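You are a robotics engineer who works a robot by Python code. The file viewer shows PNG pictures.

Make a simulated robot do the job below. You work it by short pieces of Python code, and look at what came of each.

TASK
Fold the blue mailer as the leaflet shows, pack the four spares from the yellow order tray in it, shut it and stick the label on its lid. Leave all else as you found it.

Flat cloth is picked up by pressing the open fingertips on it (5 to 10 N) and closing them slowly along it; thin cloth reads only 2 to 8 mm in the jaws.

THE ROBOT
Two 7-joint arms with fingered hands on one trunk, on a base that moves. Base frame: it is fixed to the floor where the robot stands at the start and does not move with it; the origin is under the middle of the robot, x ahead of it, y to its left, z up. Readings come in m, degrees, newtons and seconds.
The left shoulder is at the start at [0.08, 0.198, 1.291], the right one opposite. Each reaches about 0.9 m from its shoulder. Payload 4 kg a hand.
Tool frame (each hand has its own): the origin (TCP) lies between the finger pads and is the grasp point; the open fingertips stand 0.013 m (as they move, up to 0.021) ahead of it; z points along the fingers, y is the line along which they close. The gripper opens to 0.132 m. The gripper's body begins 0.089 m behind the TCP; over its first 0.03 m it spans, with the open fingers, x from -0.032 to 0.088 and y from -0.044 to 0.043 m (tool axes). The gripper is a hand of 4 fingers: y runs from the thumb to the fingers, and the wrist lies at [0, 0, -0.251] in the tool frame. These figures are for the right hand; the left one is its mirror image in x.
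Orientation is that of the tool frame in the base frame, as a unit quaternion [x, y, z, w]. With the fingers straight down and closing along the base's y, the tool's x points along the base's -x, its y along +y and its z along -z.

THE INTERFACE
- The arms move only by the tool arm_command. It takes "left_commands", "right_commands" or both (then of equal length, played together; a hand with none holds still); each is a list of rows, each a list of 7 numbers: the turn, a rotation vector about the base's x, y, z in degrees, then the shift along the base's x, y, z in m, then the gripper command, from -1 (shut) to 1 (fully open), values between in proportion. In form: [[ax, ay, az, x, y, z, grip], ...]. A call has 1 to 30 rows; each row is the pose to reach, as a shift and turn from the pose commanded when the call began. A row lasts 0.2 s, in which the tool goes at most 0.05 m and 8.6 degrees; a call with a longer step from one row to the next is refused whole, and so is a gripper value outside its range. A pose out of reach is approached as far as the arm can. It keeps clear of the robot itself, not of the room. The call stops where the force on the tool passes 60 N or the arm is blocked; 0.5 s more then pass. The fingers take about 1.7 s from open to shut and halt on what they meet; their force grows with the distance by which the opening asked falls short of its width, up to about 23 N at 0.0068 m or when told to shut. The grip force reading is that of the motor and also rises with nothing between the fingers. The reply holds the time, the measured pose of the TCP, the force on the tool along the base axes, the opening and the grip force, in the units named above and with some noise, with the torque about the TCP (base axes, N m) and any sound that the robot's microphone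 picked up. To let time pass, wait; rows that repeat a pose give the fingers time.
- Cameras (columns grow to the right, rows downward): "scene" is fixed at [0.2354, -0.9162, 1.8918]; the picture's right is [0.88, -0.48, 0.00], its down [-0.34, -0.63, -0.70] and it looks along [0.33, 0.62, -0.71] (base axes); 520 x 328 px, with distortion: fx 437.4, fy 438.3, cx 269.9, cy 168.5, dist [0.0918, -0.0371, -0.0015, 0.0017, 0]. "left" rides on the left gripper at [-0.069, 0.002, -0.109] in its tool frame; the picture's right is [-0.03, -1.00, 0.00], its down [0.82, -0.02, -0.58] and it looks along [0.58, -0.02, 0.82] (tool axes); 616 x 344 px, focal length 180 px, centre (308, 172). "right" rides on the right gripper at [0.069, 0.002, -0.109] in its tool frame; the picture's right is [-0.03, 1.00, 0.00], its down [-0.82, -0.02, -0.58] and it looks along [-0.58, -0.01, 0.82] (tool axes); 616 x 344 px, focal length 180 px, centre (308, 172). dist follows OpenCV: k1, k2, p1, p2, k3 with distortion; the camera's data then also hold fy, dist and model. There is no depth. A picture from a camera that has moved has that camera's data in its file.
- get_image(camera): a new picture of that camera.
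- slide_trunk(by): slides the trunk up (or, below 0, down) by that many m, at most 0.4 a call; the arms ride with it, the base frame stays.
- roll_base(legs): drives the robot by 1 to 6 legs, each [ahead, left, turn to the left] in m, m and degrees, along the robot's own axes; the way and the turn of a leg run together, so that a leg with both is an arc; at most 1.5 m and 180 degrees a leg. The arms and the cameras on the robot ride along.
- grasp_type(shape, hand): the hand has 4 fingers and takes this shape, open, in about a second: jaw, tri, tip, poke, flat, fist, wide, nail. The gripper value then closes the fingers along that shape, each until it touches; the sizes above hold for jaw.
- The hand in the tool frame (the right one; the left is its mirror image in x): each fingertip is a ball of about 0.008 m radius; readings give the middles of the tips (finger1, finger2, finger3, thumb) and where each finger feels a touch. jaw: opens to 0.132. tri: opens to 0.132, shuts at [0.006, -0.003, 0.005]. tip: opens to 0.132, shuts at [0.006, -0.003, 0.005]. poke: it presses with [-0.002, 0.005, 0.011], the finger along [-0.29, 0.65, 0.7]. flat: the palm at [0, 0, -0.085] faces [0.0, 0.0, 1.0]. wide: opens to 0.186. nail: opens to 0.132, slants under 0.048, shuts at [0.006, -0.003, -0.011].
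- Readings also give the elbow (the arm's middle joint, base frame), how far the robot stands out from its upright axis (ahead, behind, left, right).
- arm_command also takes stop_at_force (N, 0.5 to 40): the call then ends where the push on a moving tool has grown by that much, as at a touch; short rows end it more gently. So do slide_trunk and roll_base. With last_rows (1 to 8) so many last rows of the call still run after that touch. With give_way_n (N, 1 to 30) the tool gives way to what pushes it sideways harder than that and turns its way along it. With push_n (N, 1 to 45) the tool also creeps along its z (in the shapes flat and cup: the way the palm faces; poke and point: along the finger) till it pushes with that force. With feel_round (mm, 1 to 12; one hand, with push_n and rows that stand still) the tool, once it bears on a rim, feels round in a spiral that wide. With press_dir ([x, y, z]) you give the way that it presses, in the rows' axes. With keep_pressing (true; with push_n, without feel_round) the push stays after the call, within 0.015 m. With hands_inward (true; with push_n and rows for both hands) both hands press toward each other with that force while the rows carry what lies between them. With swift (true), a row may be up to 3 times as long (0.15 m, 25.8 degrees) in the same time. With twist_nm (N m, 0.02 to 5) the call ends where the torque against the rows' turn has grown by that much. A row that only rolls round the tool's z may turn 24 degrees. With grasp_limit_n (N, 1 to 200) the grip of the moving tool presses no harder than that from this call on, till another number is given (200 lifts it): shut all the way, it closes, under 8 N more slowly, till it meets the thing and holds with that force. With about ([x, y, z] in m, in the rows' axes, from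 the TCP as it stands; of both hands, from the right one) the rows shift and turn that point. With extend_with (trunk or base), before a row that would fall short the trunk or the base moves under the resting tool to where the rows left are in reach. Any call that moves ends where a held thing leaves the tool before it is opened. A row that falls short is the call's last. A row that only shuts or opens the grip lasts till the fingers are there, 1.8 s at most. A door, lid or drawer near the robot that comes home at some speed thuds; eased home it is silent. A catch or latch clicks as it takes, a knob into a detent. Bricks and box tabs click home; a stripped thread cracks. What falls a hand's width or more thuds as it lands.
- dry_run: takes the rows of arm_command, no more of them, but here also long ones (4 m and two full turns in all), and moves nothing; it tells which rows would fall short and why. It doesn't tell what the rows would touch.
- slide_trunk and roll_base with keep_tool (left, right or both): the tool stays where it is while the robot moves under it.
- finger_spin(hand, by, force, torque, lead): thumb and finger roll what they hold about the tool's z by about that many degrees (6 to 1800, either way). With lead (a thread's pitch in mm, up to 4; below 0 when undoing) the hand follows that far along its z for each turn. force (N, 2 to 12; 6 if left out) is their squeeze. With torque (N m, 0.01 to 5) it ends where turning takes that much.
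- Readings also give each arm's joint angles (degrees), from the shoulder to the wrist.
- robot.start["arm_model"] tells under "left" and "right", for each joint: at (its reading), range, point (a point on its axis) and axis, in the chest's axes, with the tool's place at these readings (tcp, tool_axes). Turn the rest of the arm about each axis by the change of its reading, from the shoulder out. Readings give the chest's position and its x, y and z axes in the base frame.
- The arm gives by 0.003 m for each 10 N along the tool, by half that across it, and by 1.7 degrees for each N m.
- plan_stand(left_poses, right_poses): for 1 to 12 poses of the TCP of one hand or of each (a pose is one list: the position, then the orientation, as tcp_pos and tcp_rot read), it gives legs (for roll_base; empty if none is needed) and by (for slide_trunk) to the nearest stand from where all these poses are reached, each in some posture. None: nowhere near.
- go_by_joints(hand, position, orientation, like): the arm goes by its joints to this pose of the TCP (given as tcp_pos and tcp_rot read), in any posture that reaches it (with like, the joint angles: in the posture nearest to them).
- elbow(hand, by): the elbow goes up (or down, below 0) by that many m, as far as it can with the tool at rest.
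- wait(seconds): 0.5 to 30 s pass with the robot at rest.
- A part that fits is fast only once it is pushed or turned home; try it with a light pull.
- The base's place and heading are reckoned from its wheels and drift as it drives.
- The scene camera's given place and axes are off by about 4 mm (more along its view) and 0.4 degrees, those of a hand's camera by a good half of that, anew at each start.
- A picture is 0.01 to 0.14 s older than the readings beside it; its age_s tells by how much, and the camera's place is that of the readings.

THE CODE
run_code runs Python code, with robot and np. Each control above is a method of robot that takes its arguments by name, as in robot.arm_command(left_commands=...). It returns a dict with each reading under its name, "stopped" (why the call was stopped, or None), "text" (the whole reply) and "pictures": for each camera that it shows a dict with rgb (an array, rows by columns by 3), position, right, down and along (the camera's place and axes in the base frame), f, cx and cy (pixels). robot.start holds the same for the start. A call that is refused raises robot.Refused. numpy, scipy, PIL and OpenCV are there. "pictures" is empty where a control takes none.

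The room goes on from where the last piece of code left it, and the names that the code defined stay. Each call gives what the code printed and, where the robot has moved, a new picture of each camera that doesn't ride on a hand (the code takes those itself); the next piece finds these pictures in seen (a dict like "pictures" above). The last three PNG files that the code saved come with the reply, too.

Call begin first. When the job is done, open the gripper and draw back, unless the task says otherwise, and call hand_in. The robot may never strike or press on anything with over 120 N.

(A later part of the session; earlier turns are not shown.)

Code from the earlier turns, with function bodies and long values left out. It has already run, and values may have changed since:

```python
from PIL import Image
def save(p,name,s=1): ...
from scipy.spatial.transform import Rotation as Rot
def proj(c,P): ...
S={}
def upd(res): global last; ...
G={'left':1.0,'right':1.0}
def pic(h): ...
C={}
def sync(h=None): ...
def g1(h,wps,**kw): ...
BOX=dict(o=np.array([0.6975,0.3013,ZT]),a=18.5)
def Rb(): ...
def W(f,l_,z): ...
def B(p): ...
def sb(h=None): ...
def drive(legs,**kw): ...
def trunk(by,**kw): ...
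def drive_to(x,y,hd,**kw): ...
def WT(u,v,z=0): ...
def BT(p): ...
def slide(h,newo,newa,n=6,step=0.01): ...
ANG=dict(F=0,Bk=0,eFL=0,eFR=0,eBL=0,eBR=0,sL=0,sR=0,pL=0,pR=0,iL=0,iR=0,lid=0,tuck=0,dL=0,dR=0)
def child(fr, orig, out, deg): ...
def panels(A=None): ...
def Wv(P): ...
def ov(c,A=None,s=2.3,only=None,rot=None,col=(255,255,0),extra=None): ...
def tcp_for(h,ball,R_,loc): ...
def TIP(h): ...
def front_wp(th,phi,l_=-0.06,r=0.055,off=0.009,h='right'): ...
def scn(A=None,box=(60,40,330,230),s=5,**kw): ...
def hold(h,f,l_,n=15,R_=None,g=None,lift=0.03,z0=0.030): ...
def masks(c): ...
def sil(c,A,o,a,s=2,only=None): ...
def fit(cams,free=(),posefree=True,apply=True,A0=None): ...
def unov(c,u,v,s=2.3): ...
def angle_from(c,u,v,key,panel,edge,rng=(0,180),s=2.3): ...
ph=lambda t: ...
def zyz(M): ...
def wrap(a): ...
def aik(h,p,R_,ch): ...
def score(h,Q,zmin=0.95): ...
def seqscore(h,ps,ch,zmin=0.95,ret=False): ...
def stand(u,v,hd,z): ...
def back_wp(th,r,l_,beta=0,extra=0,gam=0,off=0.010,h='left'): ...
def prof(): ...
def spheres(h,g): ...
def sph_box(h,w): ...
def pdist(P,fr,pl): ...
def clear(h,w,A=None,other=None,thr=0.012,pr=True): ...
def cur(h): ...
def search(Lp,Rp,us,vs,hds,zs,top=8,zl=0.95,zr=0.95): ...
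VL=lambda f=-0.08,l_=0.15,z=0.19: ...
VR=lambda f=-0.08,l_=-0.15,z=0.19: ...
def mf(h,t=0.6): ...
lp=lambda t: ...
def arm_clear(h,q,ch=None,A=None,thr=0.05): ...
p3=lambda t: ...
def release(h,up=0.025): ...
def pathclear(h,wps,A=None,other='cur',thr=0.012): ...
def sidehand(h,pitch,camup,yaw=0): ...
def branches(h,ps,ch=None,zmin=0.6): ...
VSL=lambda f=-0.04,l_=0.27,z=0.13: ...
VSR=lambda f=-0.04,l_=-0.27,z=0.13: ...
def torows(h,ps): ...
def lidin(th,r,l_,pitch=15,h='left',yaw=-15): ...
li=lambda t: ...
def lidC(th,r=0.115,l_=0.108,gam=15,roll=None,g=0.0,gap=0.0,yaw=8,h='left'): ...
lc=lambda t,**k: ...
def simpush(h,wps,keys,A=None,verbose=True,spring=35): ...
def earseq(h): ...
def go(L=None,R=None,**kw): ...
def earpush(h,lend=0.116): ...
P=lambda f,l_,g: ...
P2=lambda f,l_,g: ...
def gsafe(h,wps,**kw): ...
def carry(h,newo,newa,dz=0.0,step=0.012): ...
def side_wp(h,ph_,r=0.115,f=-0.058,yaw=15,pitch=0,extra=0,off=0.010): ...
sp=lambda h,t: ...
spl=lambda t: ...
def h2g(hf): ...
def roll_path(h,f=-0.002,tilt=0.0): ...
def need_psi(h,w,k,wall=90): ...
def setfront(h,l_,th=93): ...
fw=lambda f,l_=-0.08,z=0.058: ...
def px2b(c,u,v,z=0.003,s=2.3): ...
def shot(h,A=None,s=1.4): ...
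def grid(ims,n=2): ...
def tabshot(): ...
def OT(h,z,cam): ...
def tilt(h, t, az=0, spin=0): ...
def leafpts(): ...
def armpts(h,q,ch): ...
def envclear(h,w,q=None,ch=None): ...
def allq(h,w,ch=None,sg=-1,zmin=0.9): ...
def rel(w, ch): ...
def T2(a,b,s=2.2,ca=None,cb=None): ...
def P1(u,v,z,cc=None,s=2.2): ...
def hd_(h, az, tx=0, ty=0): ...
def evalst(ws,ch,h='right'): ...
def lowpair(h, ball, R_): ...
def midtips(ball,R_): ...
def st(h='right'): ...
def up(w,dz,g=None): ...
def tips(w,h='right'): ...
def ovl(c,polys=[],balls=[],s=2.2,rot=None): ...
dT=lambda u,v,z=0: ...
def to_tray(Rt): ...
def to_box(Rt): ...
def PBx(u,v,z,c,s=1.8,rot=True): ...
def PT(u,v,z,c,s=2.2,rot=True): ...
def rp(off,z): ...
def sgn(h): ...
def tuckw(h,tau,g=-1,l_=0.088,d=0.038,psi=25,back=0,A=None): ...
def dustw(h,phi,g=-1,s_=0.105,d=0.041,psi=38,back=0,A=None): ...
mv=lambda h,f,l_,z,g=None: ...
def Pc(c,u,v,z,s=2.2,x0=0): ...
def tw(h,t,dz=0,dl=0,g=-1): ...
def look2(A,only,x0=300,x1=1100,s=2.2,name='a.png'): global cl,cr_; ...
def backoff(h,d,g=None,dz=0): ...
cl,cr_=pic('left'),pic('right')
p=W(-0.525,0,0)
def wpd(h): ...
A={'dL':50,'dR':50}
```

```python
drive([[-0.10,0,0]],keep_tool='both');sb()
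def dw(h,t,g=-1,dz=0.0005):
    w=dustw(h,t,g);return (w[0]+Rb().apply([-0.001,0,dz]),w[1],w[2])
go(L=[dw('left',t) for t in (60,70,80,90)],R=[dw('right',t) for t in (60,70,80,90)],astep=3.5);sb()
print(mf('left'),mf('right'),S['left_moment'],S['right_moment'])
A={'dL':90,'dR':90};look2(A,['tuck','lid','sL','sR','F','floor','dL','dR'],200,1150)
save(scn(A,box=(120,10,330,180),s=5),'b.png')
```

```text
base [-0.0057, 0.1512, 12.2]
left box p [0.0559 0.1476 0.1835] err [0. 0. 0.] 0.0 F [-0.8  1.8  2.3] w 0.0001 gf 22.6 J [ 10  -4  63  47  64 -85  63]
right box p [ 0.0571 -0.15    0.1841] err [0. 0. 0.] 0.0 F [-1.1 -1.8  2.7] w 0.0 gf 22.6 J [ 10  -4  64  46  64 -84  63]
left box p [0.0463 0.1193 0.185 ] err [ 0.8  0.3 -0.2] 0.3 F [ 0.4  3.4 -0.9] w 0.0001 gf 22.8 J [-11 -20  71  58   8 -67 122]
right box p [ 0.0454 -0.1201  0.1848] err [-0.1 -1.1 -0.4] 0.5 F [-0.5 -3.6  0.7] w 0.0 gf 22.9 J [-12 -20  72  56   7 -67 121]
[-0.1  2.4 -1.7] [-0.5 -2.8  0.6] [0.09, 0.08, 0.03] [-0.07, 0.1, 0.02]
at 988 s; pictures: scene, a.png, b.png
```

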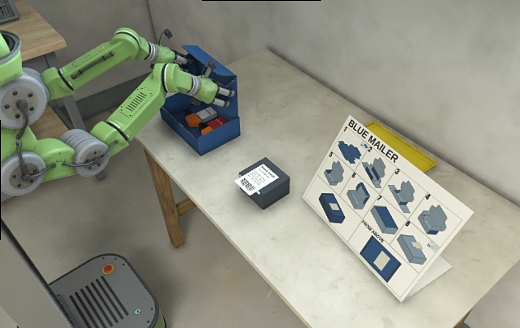

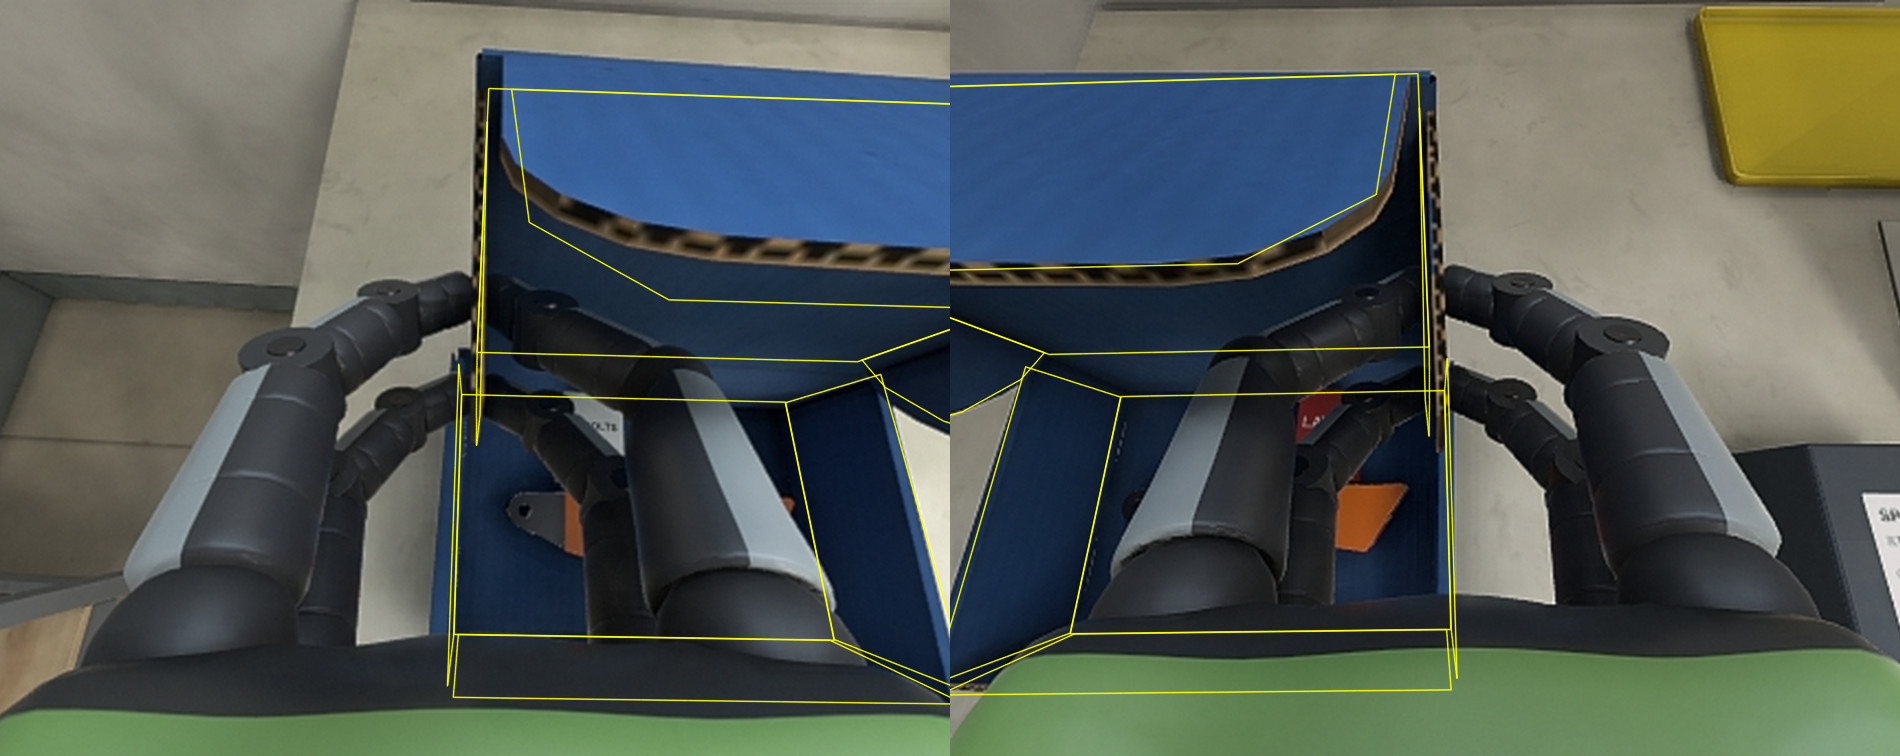

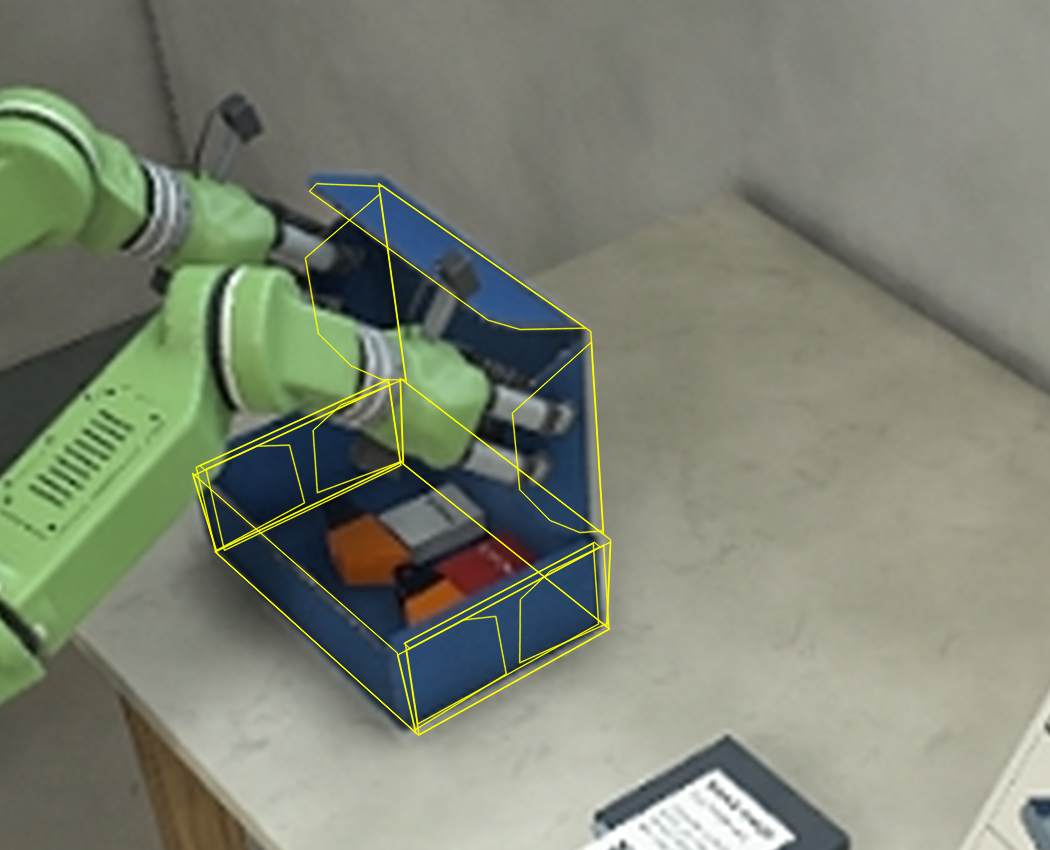

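```python
ANG.update(dL=90,dR=90)
hinge=panels()['lid'][0][0];print(hinge,ANG['Bk']+ANG['lid'])
L0=ANG['lid']
W0={h:C[h] for h in C}
def swing(h,dl,dz=0):
    dR=Rot.from_rotvec(Rb().apply([0,-np.radians(dl),0]));p,R_=W0[h];o=Wv(hinge)
    return (o+dR.apply(p-o)+[0,0,dz],dR*R_,-1)
for dl in (0,20,40,45,50,53):
    w=swing('left',dl);print(dl,B(w[0]).round(3),B(w[0]-w[1].apply([0,0,0.251])).round(3),B(dustw('left',90,A={'lid':L0+dl})[0]).round(3),clear('left',w,{'lid':L0+dl},None,0.02))
for f in (-0.63,-0.70,-0.76):
  for z in (1.36,1.28,1.20,1.12):
    p=W(f,0,0);ch=(np.array([p[0],p[1],z]),Rb().as_matrix());o=[]
    for dl in (0,15,30,40,48):
        r=allq('left',swing('left',dl),ch,-1,0.5);o.append(None if r is None else (r[0][[1,4,5]].round().astype(int).tolist(),round(r[1])))
    print(f,z,o)
```

```text
[0.0914 0.     0.0766] 90.0
0 [0.046 0.119 0.185] [-0.152  0.119  0.34 ] [0.047 0.119 0.185] {'dL': (-5, 'fing')}
20 [0.011 0.119 0.163] [-0.228  0.119  0.24 ] [0.012 0.119 0.163] {'dL': (-5, 'fing')}
40 [-0.014  0.119  0.13 ] [-0.264  0.119  0.121] [-0.012  0.119  0.13 ] {'dL': (-5, 'fing')}
45 [-0.018  0.119  0.121] [-0.267  0.119  0.09 ] [-0.017  0.119  0.121] {'F': (7, 'fing'), 'eFL': (16, 'body'), 'sL': (15, 'fing'), 'pL': (15, 'fing'), 'iL': (16, 'fing'), 'dL': (-5, 'fing')}
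50 [-0.021  0.119  0.111] [-0.267  0.119  0.059] [-0.02   0.119  0.112] {'F': (-6, 'fing'), 'eFL': (13, 'fing'), 'sL': (5, 'fing'), 'pL': (5, 'fing'), 'iL': (7, 'fing'), 'dL': (-5, 'fing')}
53 [-0.023  0.119  0.105] [-0.265  0.119  0.04 ] [-0.022  0.119  0.106] {'F': (-7, 'fing'), 'eFL': (8, 'fing'), 'sL': (0, 'fing'), 'pL': (0, 'fing'), 'iL': (1, 'fing'), 'dL': (-5, 'fing'), 'table': (12, 'wrist')}
-0.63 1.36 [([-3, 13, -79], 49), ([-17, -4, -50], 49), ([-17, -40, -23], 30), ([-28, -122, -22], 37), ([-13, -139, -33], 25)]
-0.63 1.28 [([1, 19, -94], 45), ([-14, 4, -66], 51), ([-19, -19, -36], 44), ([-44, -107, -19], 18), ([-29, -127, -24], 37)]
-0.63 1.2 [([7, 26, -107], 41), ([-7, 11, -83], 49), ([-22, -9, -49], 44), ([-19, -28, -31], 41), ([-45, -114, -20], 21)]
-0.63 1.12 [([18, 33, -122], 35), ([4, 19, -101], 45), ([-17, 0, -65], 44), ([-23, -15, -43], 42), ([-23, -35, -27], 39)]
-0.7 1.36 [([10, 11, -71], 52), ([-6, -4, -45], 53), ([-7, -40, -19], 32), ([-9, -124, -18], 36), ([0, -146, -33], 18)]
-0.7 1.28 [([16, 17, -86], 49), ([-2, 4, -61], 53), ([-12, -19, -31], 48), ([-27, -112, -16], 22), ([-10, -130, -20], 34)]
-0.7 1.2 [([19, 22, -96], 46), ([7, 11, -78], 51), ([-8, -6, -46], 54), ([-9, -26, -27], 45), ([-28, -119, -17], 27)]
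-0.7 1.12 [([28, 27, -107], 42), ([13, 16, -90], 49), ([-1, 2, -62], 53), ([-9, -12, -39], 54), ([-6, -29, -25], 43)]
-0.76 1.36 [([26, 9, -64], 43), ([8, -5, -40], 51), ([9, -41, -16], 31), ([7, -134, -18], 30), ([16, -150, -37], 14)]
-0.76 1.28 [([28, 14, -76], 51), ([9, 2, -53], 53), ([-1, -21, -26], 48), ([-10, -123, -15], 30), ([4, -138, -20], 26)]
-0.76 1.2 [([35, 19, -89], 49), ([14, 8, -68], 52), ([3, -7, -41], 54), ([0, -28, -22], 44), ([-11, -124, -15], 33)]
-0.76 1.12 [([42, 23, -96], 46), ([25, 14, -82], 52), ([8, 1, -55], 53), ([1, -13, -34], 55), ([2, -33, -20], 43)]
at 988 s; pictures: none, as the robot has not moved
```

```python
go(L=[swing('left',d,-0.001) for d in (5,10)],R=[swing('right',d,-0.0005) for d in (5,10)],astep=3);sb()
trunk(-0.17,keep_tool='both');sb()
go(L=[swing('left',d,-0.0015) for d in (17,24)],R=[swing('right',d,-0.0005) for d in (17,24)],astep=2.5);sb()
print(mf('left'),mf('right'),S['left_moment'],S['right_moment'])
A={'lid':L0+24};look2(A,['tuck','lid','pL','pR','iL','iR','F','dL','dR'],200,1150)
save(scn(A,box=(120,10,330,180),s=5,only=['lid','F','sR','dR','dL']),'b.png')
```

```text
left box p [0.0282 0.118  0.1767] err [ 0.9 -1.   2.2] 0.3 F [-0.2  1.3 -1.1] w 0.0001 gf 22.8 J [-12 -28  65  66  -4 -50 122]
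right box p [ 0.0274 -0.1197  0.1763] err [ 0.  -0.7  1.3] 0.3 F [ 0.1 -2.2  2.3] w 0.0 gf 23.3 J [-13 -28  67  65  -3 -51 121]
  >> right hand out of reach, approached as far as the arm can: row 1
left box p [0.0283 0.1185 0.1783] err [0. 0. 0.] 0.0 F [ 0.3  2.2 -2.1] w 0.0001 gf 23.5 J [-12 -27  69  73   3 -64 122]
right box p [ 0.0274 -0.1191  0.1772] err [0. 0. 0.] 0.0 F [ 0.5 -1.4  0.9] w 0.0 gf 23.4 J [-13 -27  71  71   3 -64 122]
left box p [0.0056 0.1203 0.1575] err [0.3 1.3 1.9] 0.4 F [-2.2  1.6  2.3] w 0.0001 gf 23.4 J [-14 -34  57  82 -18 -38 127]
right box p [ 0.0043 -0.1184  0.1604] err [-1.   0.6  3.8] 0.4 F [-1.1 -0.3  4.1] w 0.0 gf 22.9 J [-15 -34  59  80 -16 -38 125]
[-1.3  1.4  2.7] [-1.1 -0.7  3.9] [-0.02, -0.02, 0.03] [-0.08, -0.05, 0.0]
at 996 s; pictures: scene, a.png, b.png
```

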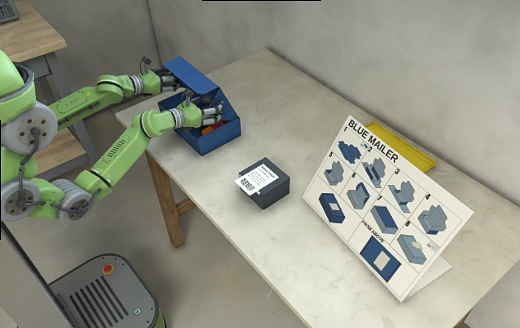

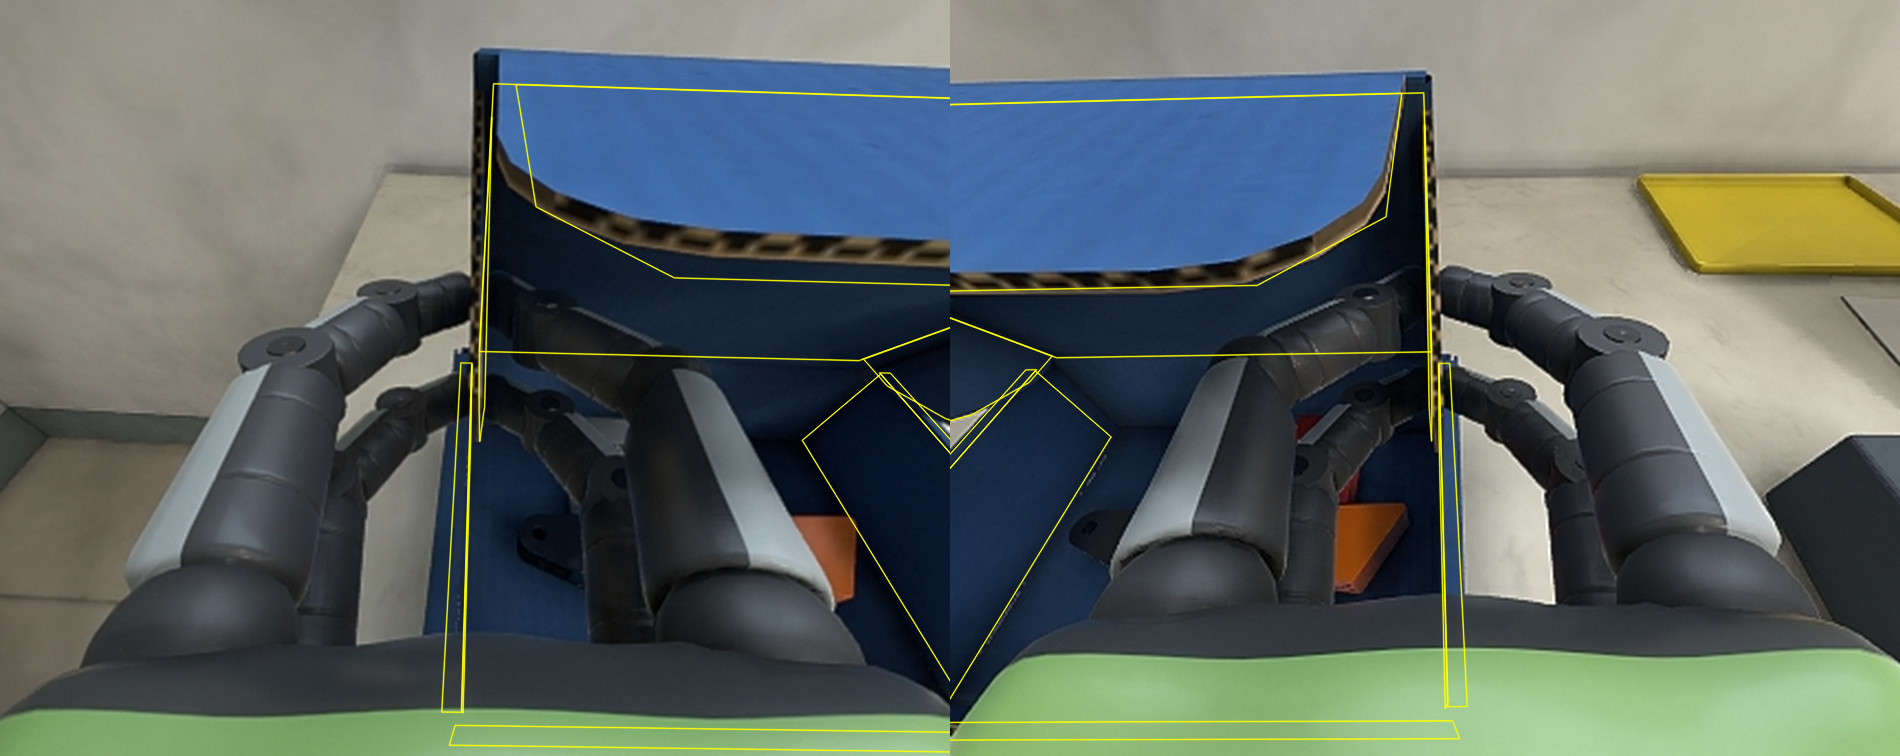

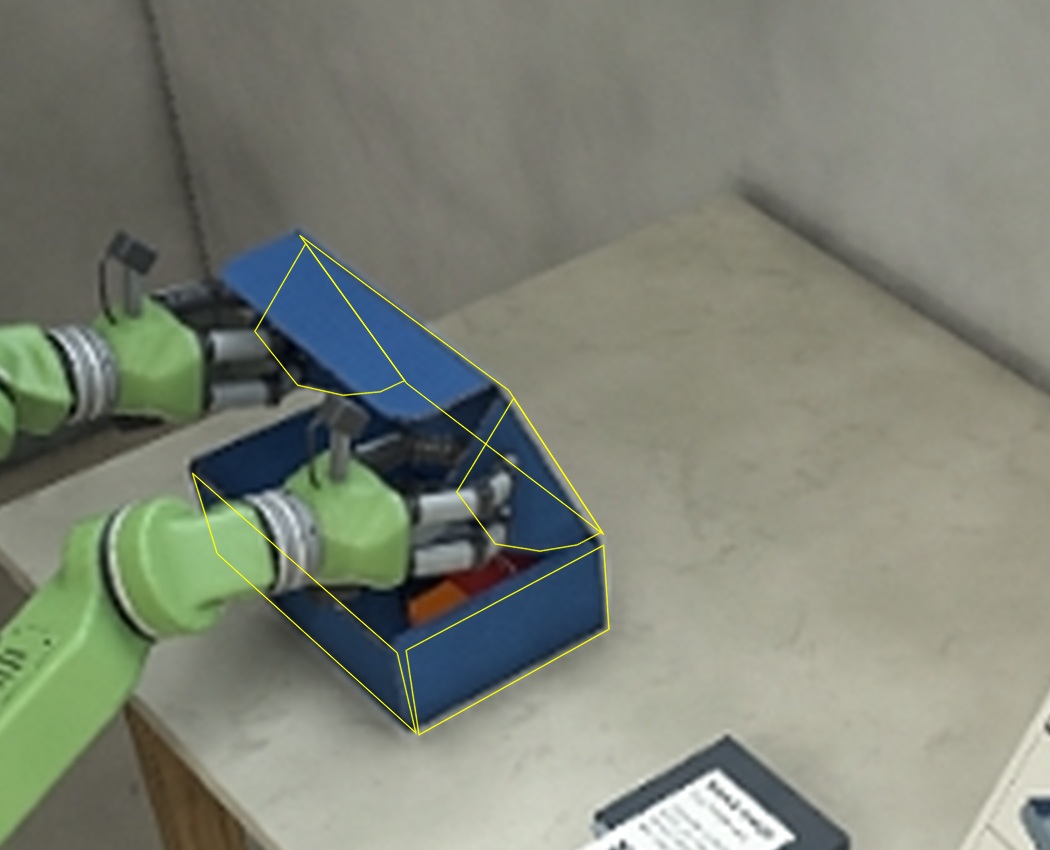

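```python
print(S['chest position'])
drive([[-0.08,0,0]],keep_tool='both');print(S['chest position'])
trunk(1.13-S['chest position'][2],keep_tool='both');sb();print(S['chest position'])
cl,cr_=pic('left'),pic('right')
def zoom(c,x0,y0,x1,y1,s=6,gain=1.0,rot=False):
    im=c['rgb'] if not rot else np.rot90(c['rgb'],2)
    im=(255*np.clip(im[y0:y1,x0:x1]/255.*gain,0,1)**0.8).astype(np.uint8);return np.array(Image.fromarray(im).resize(((x1-x0)*s,(y1-y0)*s),Image.LANCZOS))
save(grid([zoom(cl,260,130,360,290,6,1.6),zoom(cr_,260,130,360,290,6,1.6)],2),'a.png')
```

```text
[-0.0047, 0.1496, 1.2986]
base [-0.0821, 0.1307, 12.1]
[-0.0824, 0.1333, 1.2992]
  >> right hand out of reach, approached as far as the arm can: row 1
left box p [0.0052 0.1186 0.1568] err [0. 0. 0.] 0.0 F [ 0.8  1.1 -0.8] w 0.0001 gf 22.9 J [-11 -14  58  73  -5 -49 119]
right box p [ 0.0064 -0.1198  0.1607] err [0. 0. 0.] 0.0 F [ 0.3 -0.2  0.3] w 0.0 gf 23.0 J [-12 -14  60  71  -4 -49 117]
[-0.0793, 0.1331, 1.2234]
at 1002 s; pictures: scene, a.png
```

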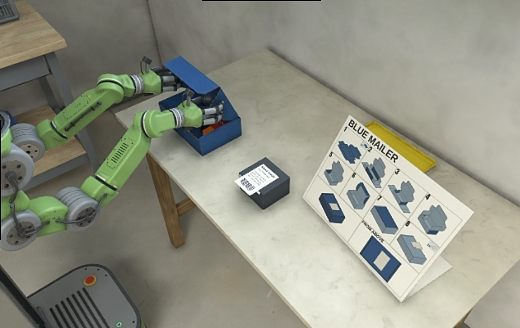

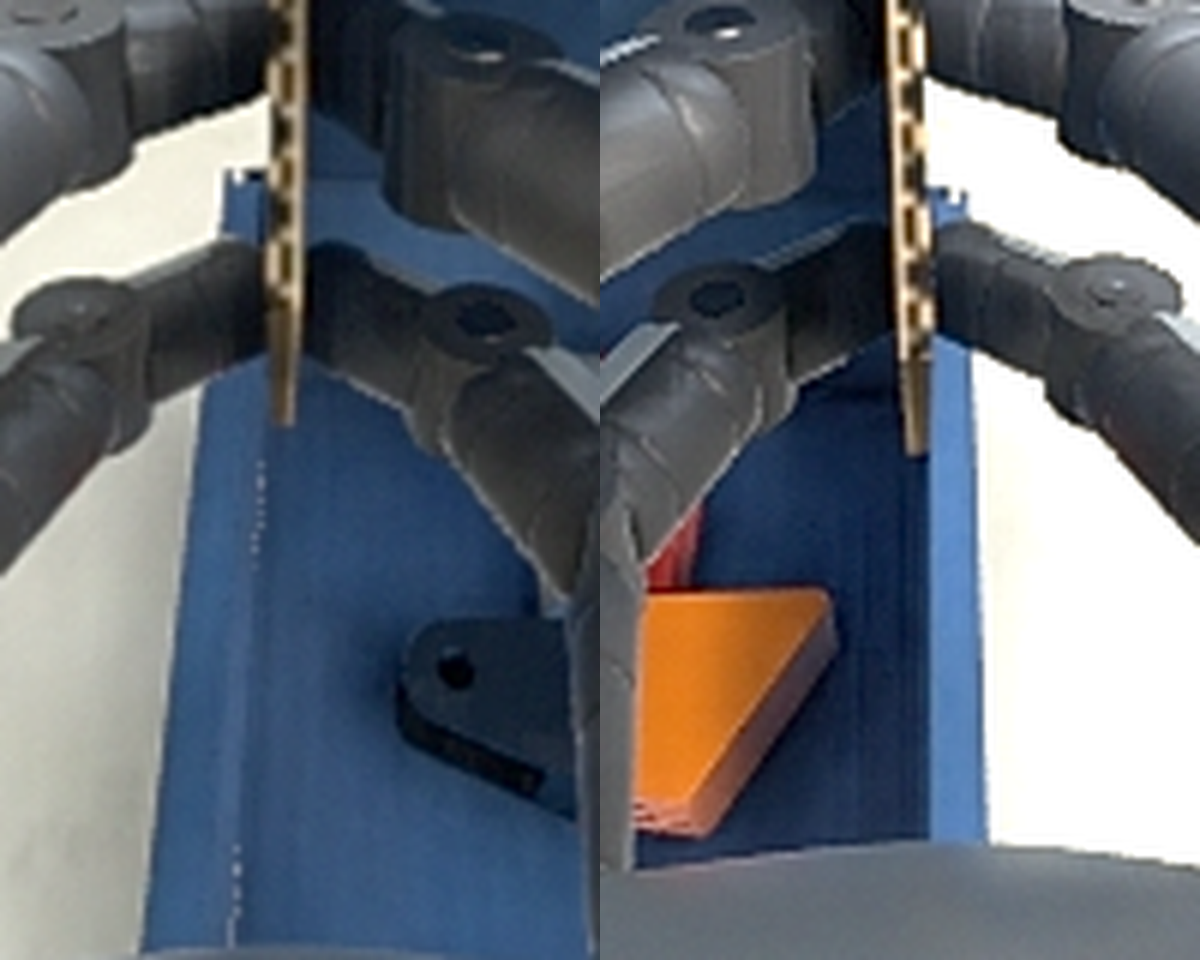

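```python
trunk(-0.07,keep_tool='both');print(S['chest position'])
ANG['lid']=L0+24
def tipflap(h,dphi):
    k='dL' if h=='left' else 'dR';P=panels();fr=P[k][0];ul=P['lid'][0][2]
    f2=panels({k:ANG[k]+dphi})[k][0];axv=np.cross(fr[2],f2[2]);axv/=np.linalg.norm(axv)
    dR=Rot.from_rotvec(Rb().apply(axv*np.radians(abs(dphi))));p,R_=C[h];o=Wv(fr[0]);return (o+dR.apply(p-o),dR*R_,-1)
go(L=[tipflap('left',1)],R=[tipflap('right',4.5)]);sb()
W0={h:C[h] for h in C}
go(L=[swing('left',d,-0.0005) for d in (5,10)],R=[swing('right',d,-0.0005) for d in (5,10)],astep=2);sb()
print(mf('left'),mf('right'),S['left_moment'],S['right_moment'])
cl,cr_=pic('left'),pic('right')
save(grid([zoom(cl,260,130,360,290,6,1.6),zoom(cr_,260,130,360,290,6,1.6)],2),'a.png')
```

```text
[-0.0793, 0.1336, 1.1602]
left box p [0.0053 0.1181 0.1565] err [ 0.2  0.4 -0.8] 0.2 F [-1.3  1.6  1.9] w 0.0001 gf 23.0 J [-12 -10  62  75  -1 -61 120]
right box p [ 0.0059 -0.1169  0.161 ] err [-0.4 -0.3 -0.1] 0.3 F [ 0.1 -1.7  0.2] w 0.0 gf 23.0 J [-15  -9  62  73  -5 -62 126]
left box p [-0.0068  0.1185  0.1407] err [0.8 0.8 0.1] 0.4 F [-0.9  2.5  1.5] w 0.0001 gf 22.8 J [-13 -15  54  81 -13 -42 123]
right box p [-0.0078 -0.115   0.1453] err [-0.7  1.7  0.7] 0.3 F [-0.9 -2.6  2.7] w 0.0 gf 22.8 J [-15 -14  54  80 -19 -44 130]
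[-0.3  2.4  1.8] [-0.6 -2.1  2.7] [-0.08, -0.07, 0.06] [-0.02, -0.02, -0.04]
at 1009 s; pictures: scene, a.png
```

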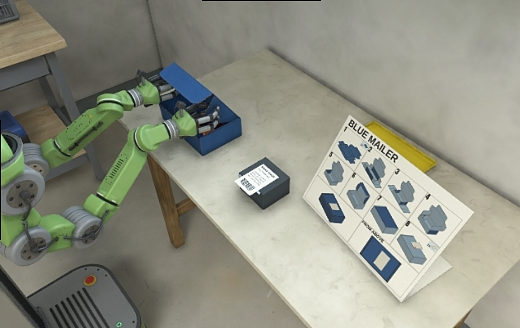

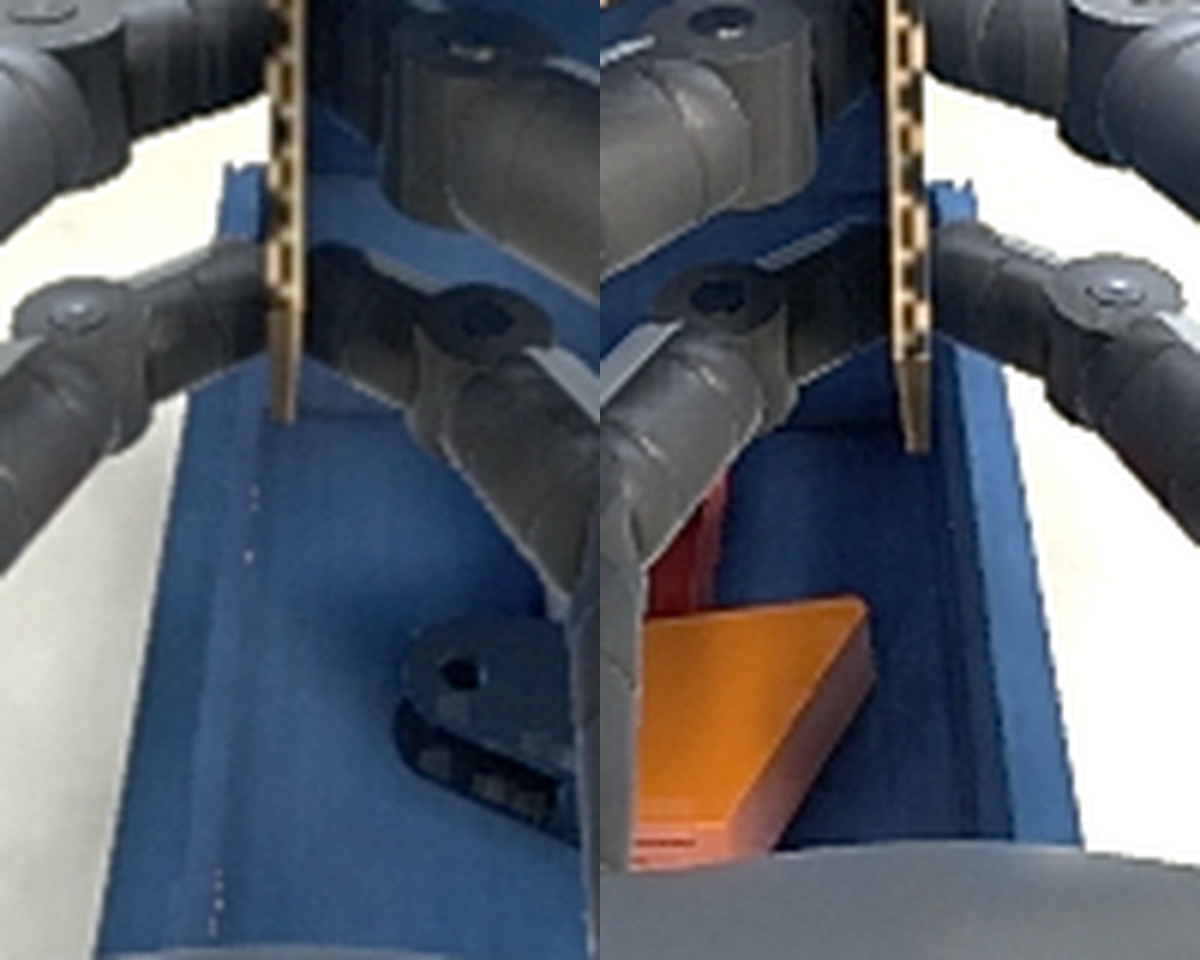

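```python
for d in (17,19,21):
    print(d,clear('left',swing('left',d,-0.0005),{'lid':L0+24+d},None,0.02),clear('right',swing('right',d,-0.0005),{'lid':L0+24+d},None,0.02))
go(L=[swing('left',d,-0.0005) for d in (15,19)],R=[swing('right',d,-0.0005) for d in (15,19)],astep=2);sb()
print(mf('left'),mf('right'),S['left_moment'],S['right_moment'])
ANG['lid']=L0+43;ANG['dR']=94
look2({},['tuck','lid','pL','pR','iL','iR','F','dL','dR'],200,1150)
save(scn(box=(120,10,330,180),s=5,only=['lid','F','sR','dR','dL','tuck']),'b.png')
```

```text
17 {'F': (19, 'fing'), 'dL': (-6, 'fing')} {'lid': (18, 'fing'), 'dR': (-8, 'fing')}
19 {'F': (13, 'fing'), 'sL': (18, 'fing'), 'pL': (18, 'fing'), 'iL': (19, 'fing'), 'dL': (-6, 'fing')} {'F': (17, 'fing'), 'sR': (19, 'fing'), 'pR': (19, 'fing'), 'lid': (18, 'fing'), 'dR': (-8, 'fing')}
21 {'F': (7, 'fing'), 'eFL': (17, 'body'), 'sL': (14, 'fing'), 'pL': (14, 'fing'), 'iL': (15, 'fing'), 'dL': (-6, 'fing')} {'F': (11, 'fing'), 'eFR': (17, 'fing'), 'sR': (14, 'fing'), 'pR': (14, 'fing'), 'iR': (18, 'fing'), 'lid': (18, 'fing'), 'dR': (-8, 'fing')}
left box p [-0.0158  0.1182  0.124 ] err [ 0.7  0.6 -0.3] 0.3 F [-0.4  2.1  2.8] w 0.0001 gf 23.4 J [-13 -15  43  85 -34 -26 134]
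right box p [-0.0187 -0.1168  0.129 ] err [-2.2 -0.2  0.7] 0.3 F [-0.5  0.1  3.1] w 0.0 gf 23.3 J [-16 -14  43  84 -40 -30 143]
[-0.1  1.9  1.8] [-0.6 -0.4  2.2] [-0.04, -0.12, -0.02] [-0.1, -0.16, 0.0]
at 1011 s; pictures: scene, a.png, b.png
```

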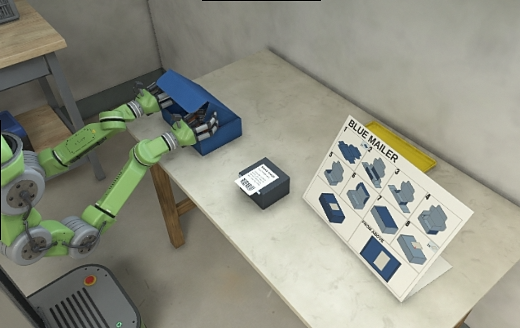

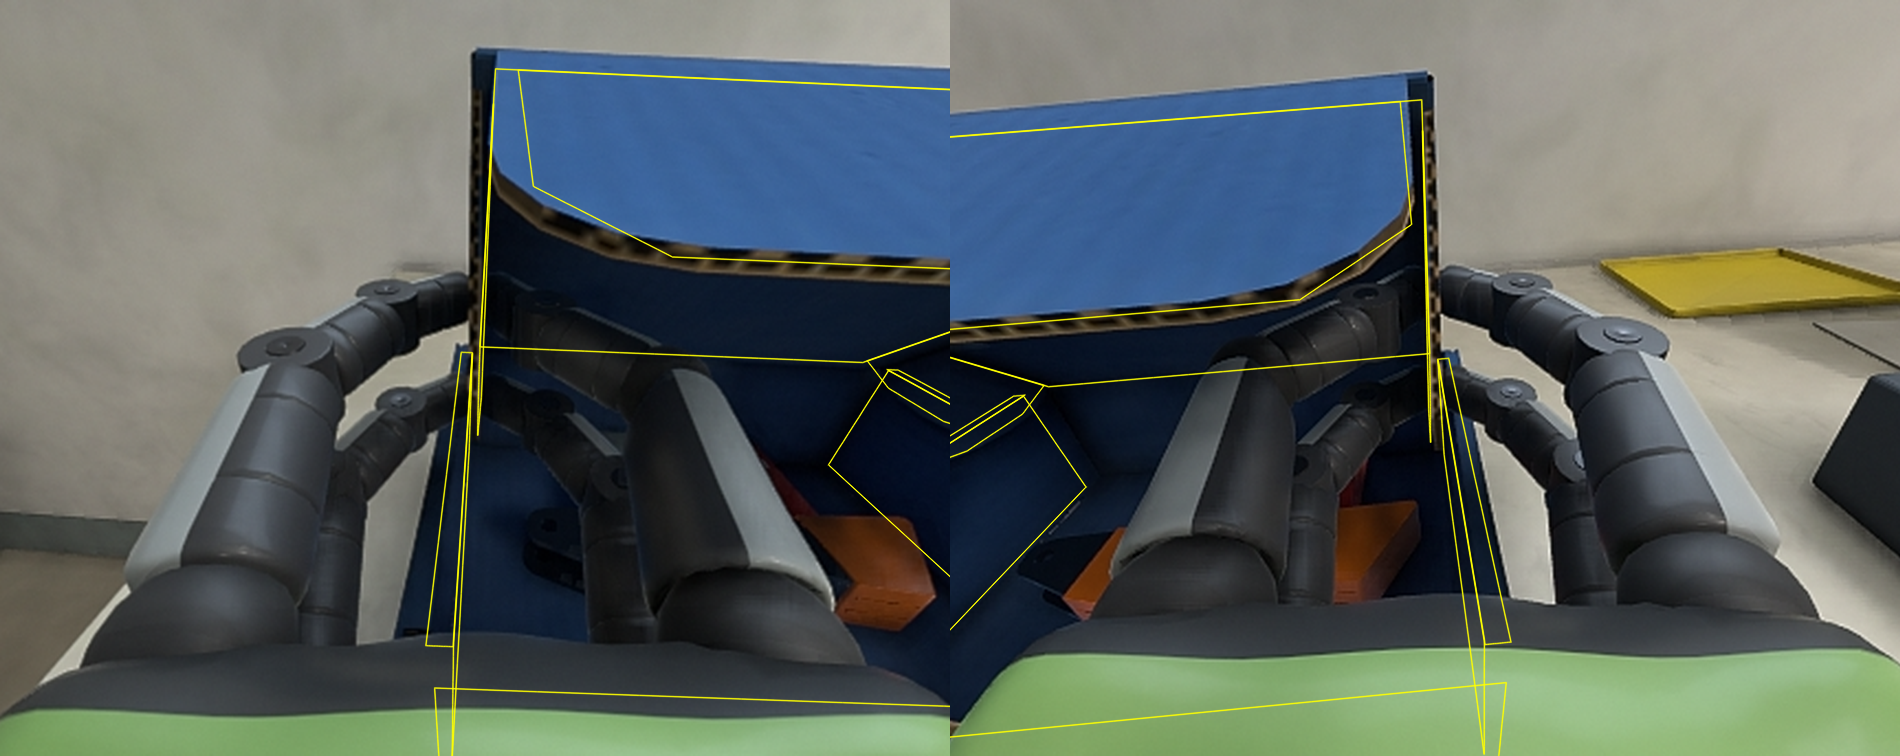

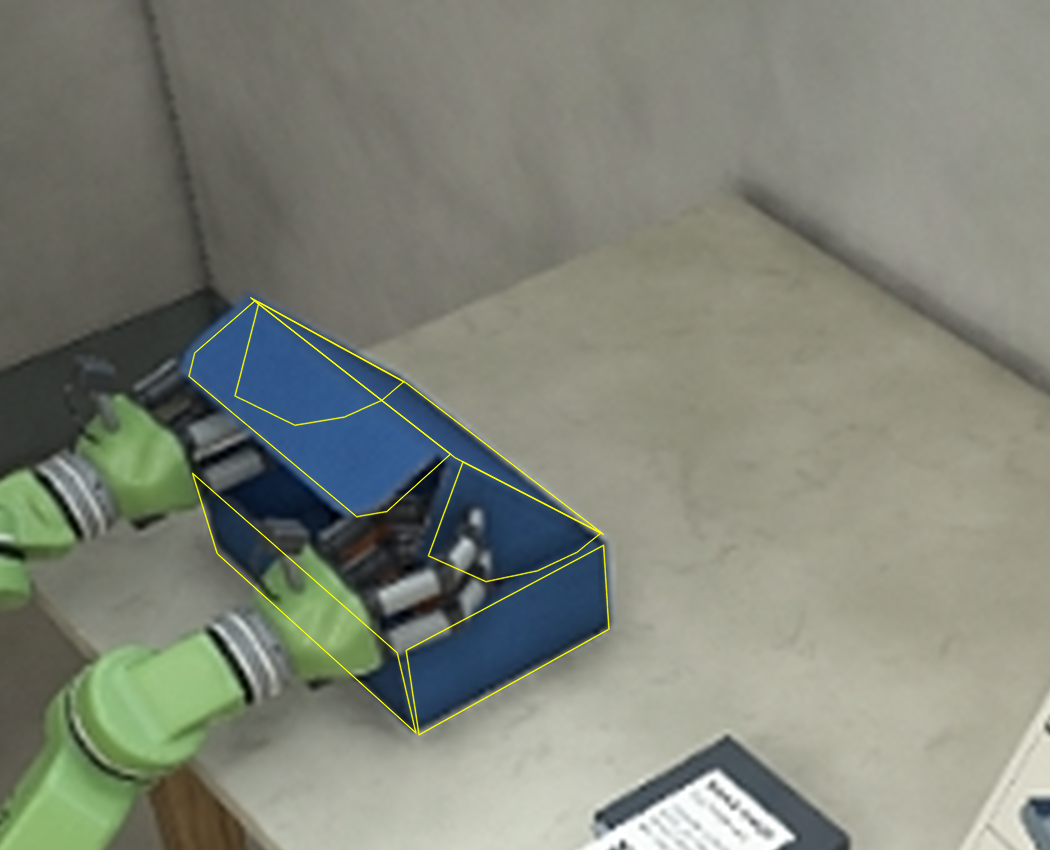

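```python
go(L=[swing('left',20.5,0)],R=[swing('right',20.5,0)],astep=2)
ANG['lid']=L0+44.5
sync();go(L=[mv('left',0,0,0,-0.78)],R=[mv('right',0,0,0,-0.78)]);upd(robot.wait(seconds=2));sb()
print(last.get('left_touch'),last.get('right_touch'))
look2({},['tuck','lid','pL','pR','F','dL','dR'],200,1150)
save(scn(box=(120,10,330,180),s=5,only=['lid','F','sR','dR','dL','tuck']),'b.png')
```

```text
left box p [-0.0165  0.1186  0.1205] err [ 1.1  0.1 -1.8] 0.2 F [ 0.3  0.  -0.2] w 0.015 gf 0.2 J [-13 -14  40  86 -38 -24 138]
right box p [-0.0188 -0.1183  0.1245] err [-0.4 -2.7 -3.7] 0.3 F [-0.7 -0.6  0.6] w 0.015 gf 0.0 J [-16 -13  41  85 -44 -28 146]
None None
at 1015 s; pictures: scene, a.png, b.png
```

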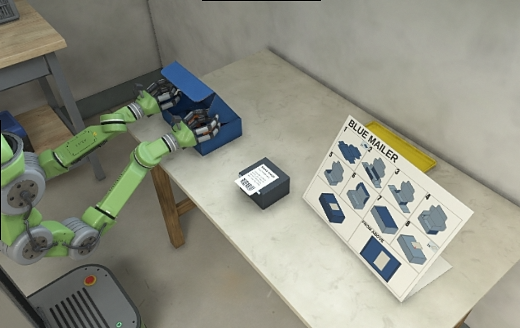

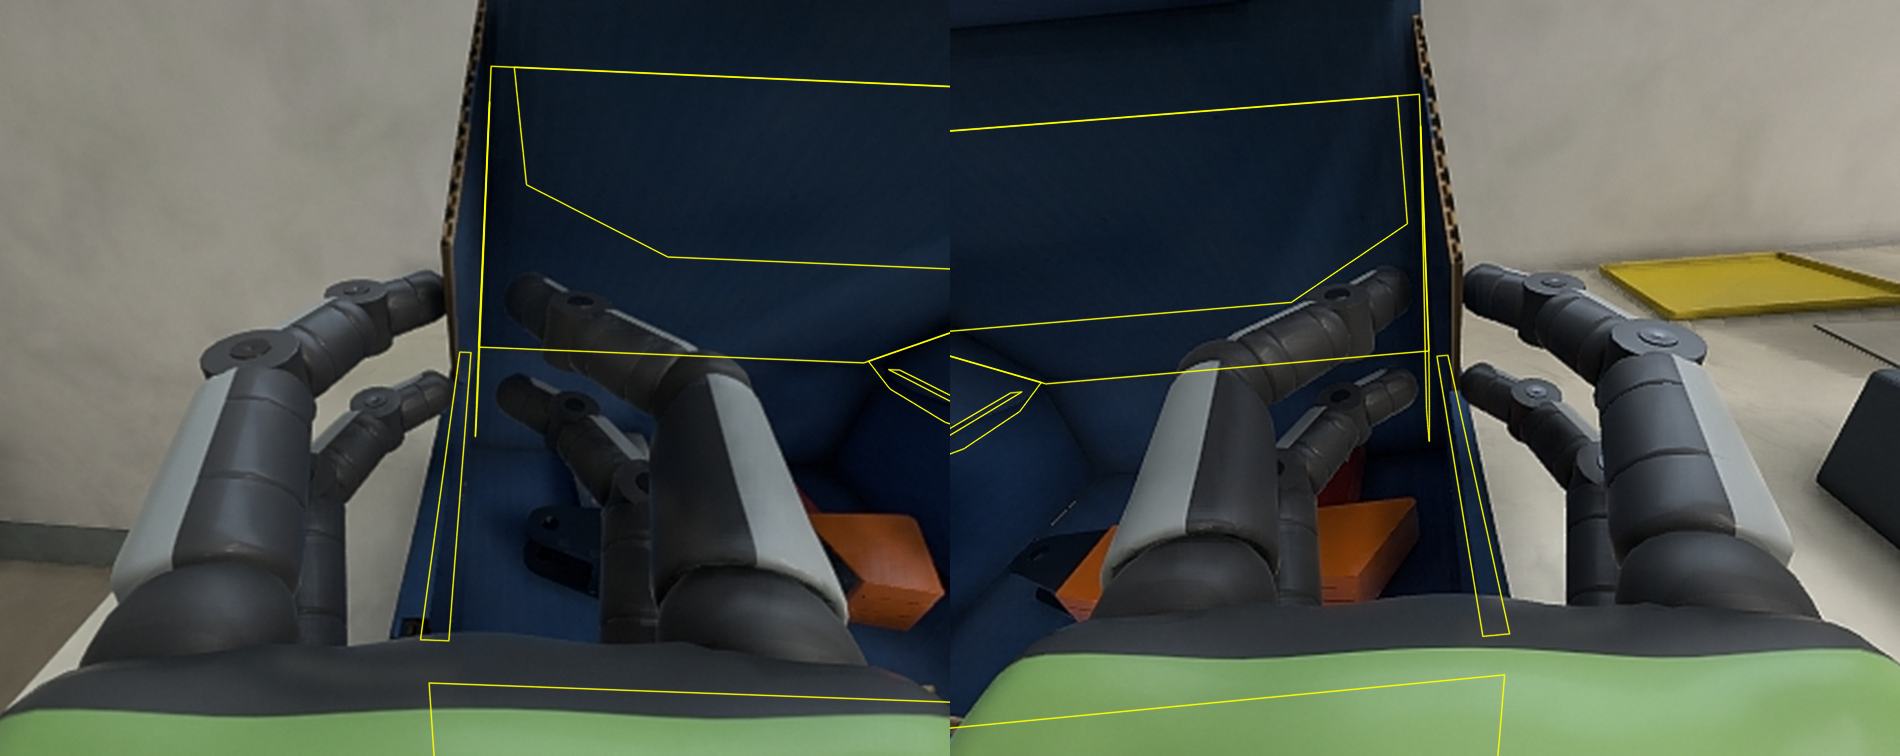

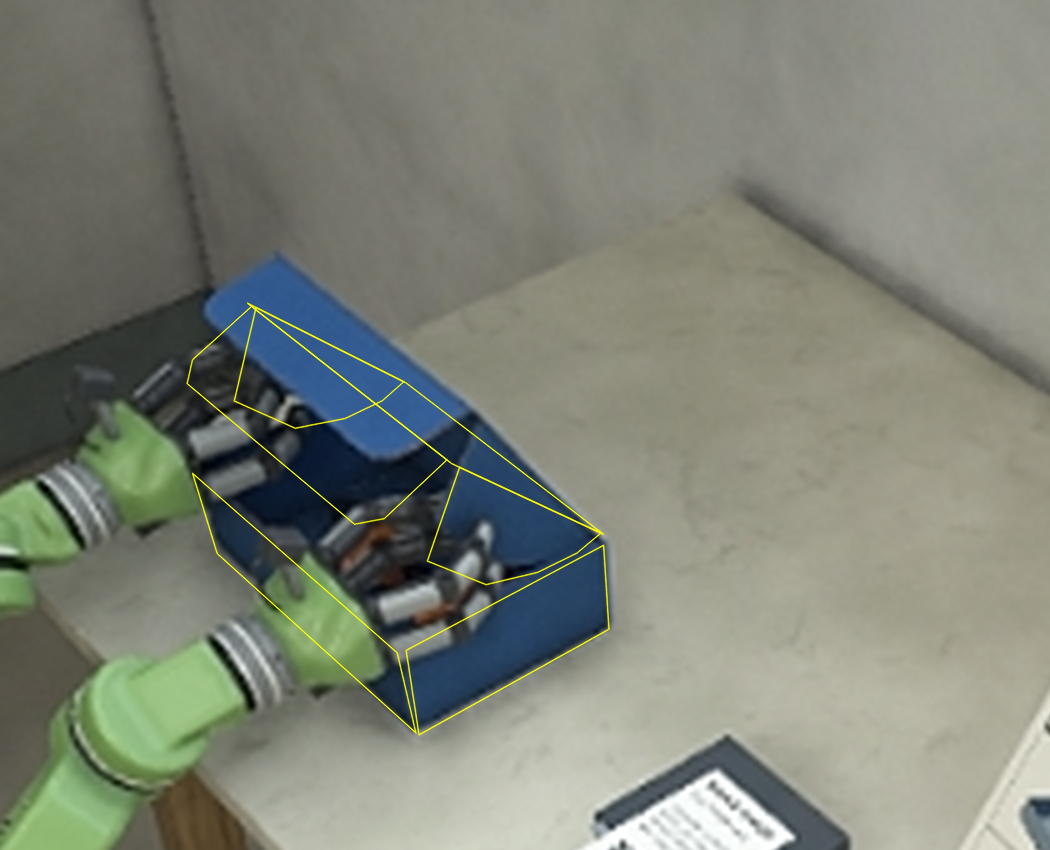

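```python
cs=pic('scene');cl,cr_=pic('left'),pic('right')
for lam in (116,119,122,125):
    P=panels({'lid':lam-ANG['Bk']})['lid'][1];print(lam,((proj(cs,Wv(P[2:]))+.5-[120,10])*5).round())
# flap front-outer corners in hand cams
for c,k,uv in ((cl,'dL',(446+200,238)),(cr_,'dR',(1457-950+200,262))):
    bst=[]
    for lam in np.arange(110,130,0.5):
        for ph in np.arange(65,96,1):
            P=panels({'lid':lam-ANG['Bk'],k:ph})[k][1];e=(proj(c,Wv(P[4]))[0]+.5)*2.2-uv;bst.append((np.linalg.norm(e).round(1),lam,ph))
    print(k,sorted(bst)[:3])
```

```text
116 [[502. 397.]
 [294. 242.]]
119 [[493. 407.]
 [286. 251.]]
122 [[484. 417.]
 [277. 260.]]
125 [[476. 428.]
 [270. 270.]]
dL [(np.float64(2.5), np.float64(119.5), np.int64(82)), (np.float64(2.7), np.float64(120.0), np.int64(82)), (np.float64(5.2), np.float64(119.5), np.int64(83))]
dR [(np.float64(2.6), np.float64(120.5), np.int64(84)), (np.float64(2.7), np.float64(120.5), np.int64(85)), (np.float64(4.2), np.float64(120.0), np.int64(85))]
at 1015 s; pictures: none, as the robot has not moved
```

```python
ANG.update(lid=120-ANG['Bk'],dL=82,dR=84.5)
g1('right',[mv('right',0,0,0,-0.4)]);upd(robot.wait(seconds=2));sb()
look2({},['tuck','lid','pL','pR','F','dL','dR'],200,1150)
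save(scn(box=(150,50,270,170),s=8,only=[]),'b.png')
```

```text
left box p [-0.0165  0.1186  0.1205] err [ 1.1  0.1 -1.8] 0.2 F [-0.2  1.7  0.1] w 0.015 gf 0.0 J [-13 -14  40  86 -38 -24 138]
right box p [-0.0185 -0.1116  0.1293] err [-0.1  4.   1.1] 0.6 F [-0.1  0.  -0.6] w 0.04 gf 0.0 J [-16 -13  41  85 -43 -28 145]
at 1018 s; pictures: scene, a.png, b.png
```

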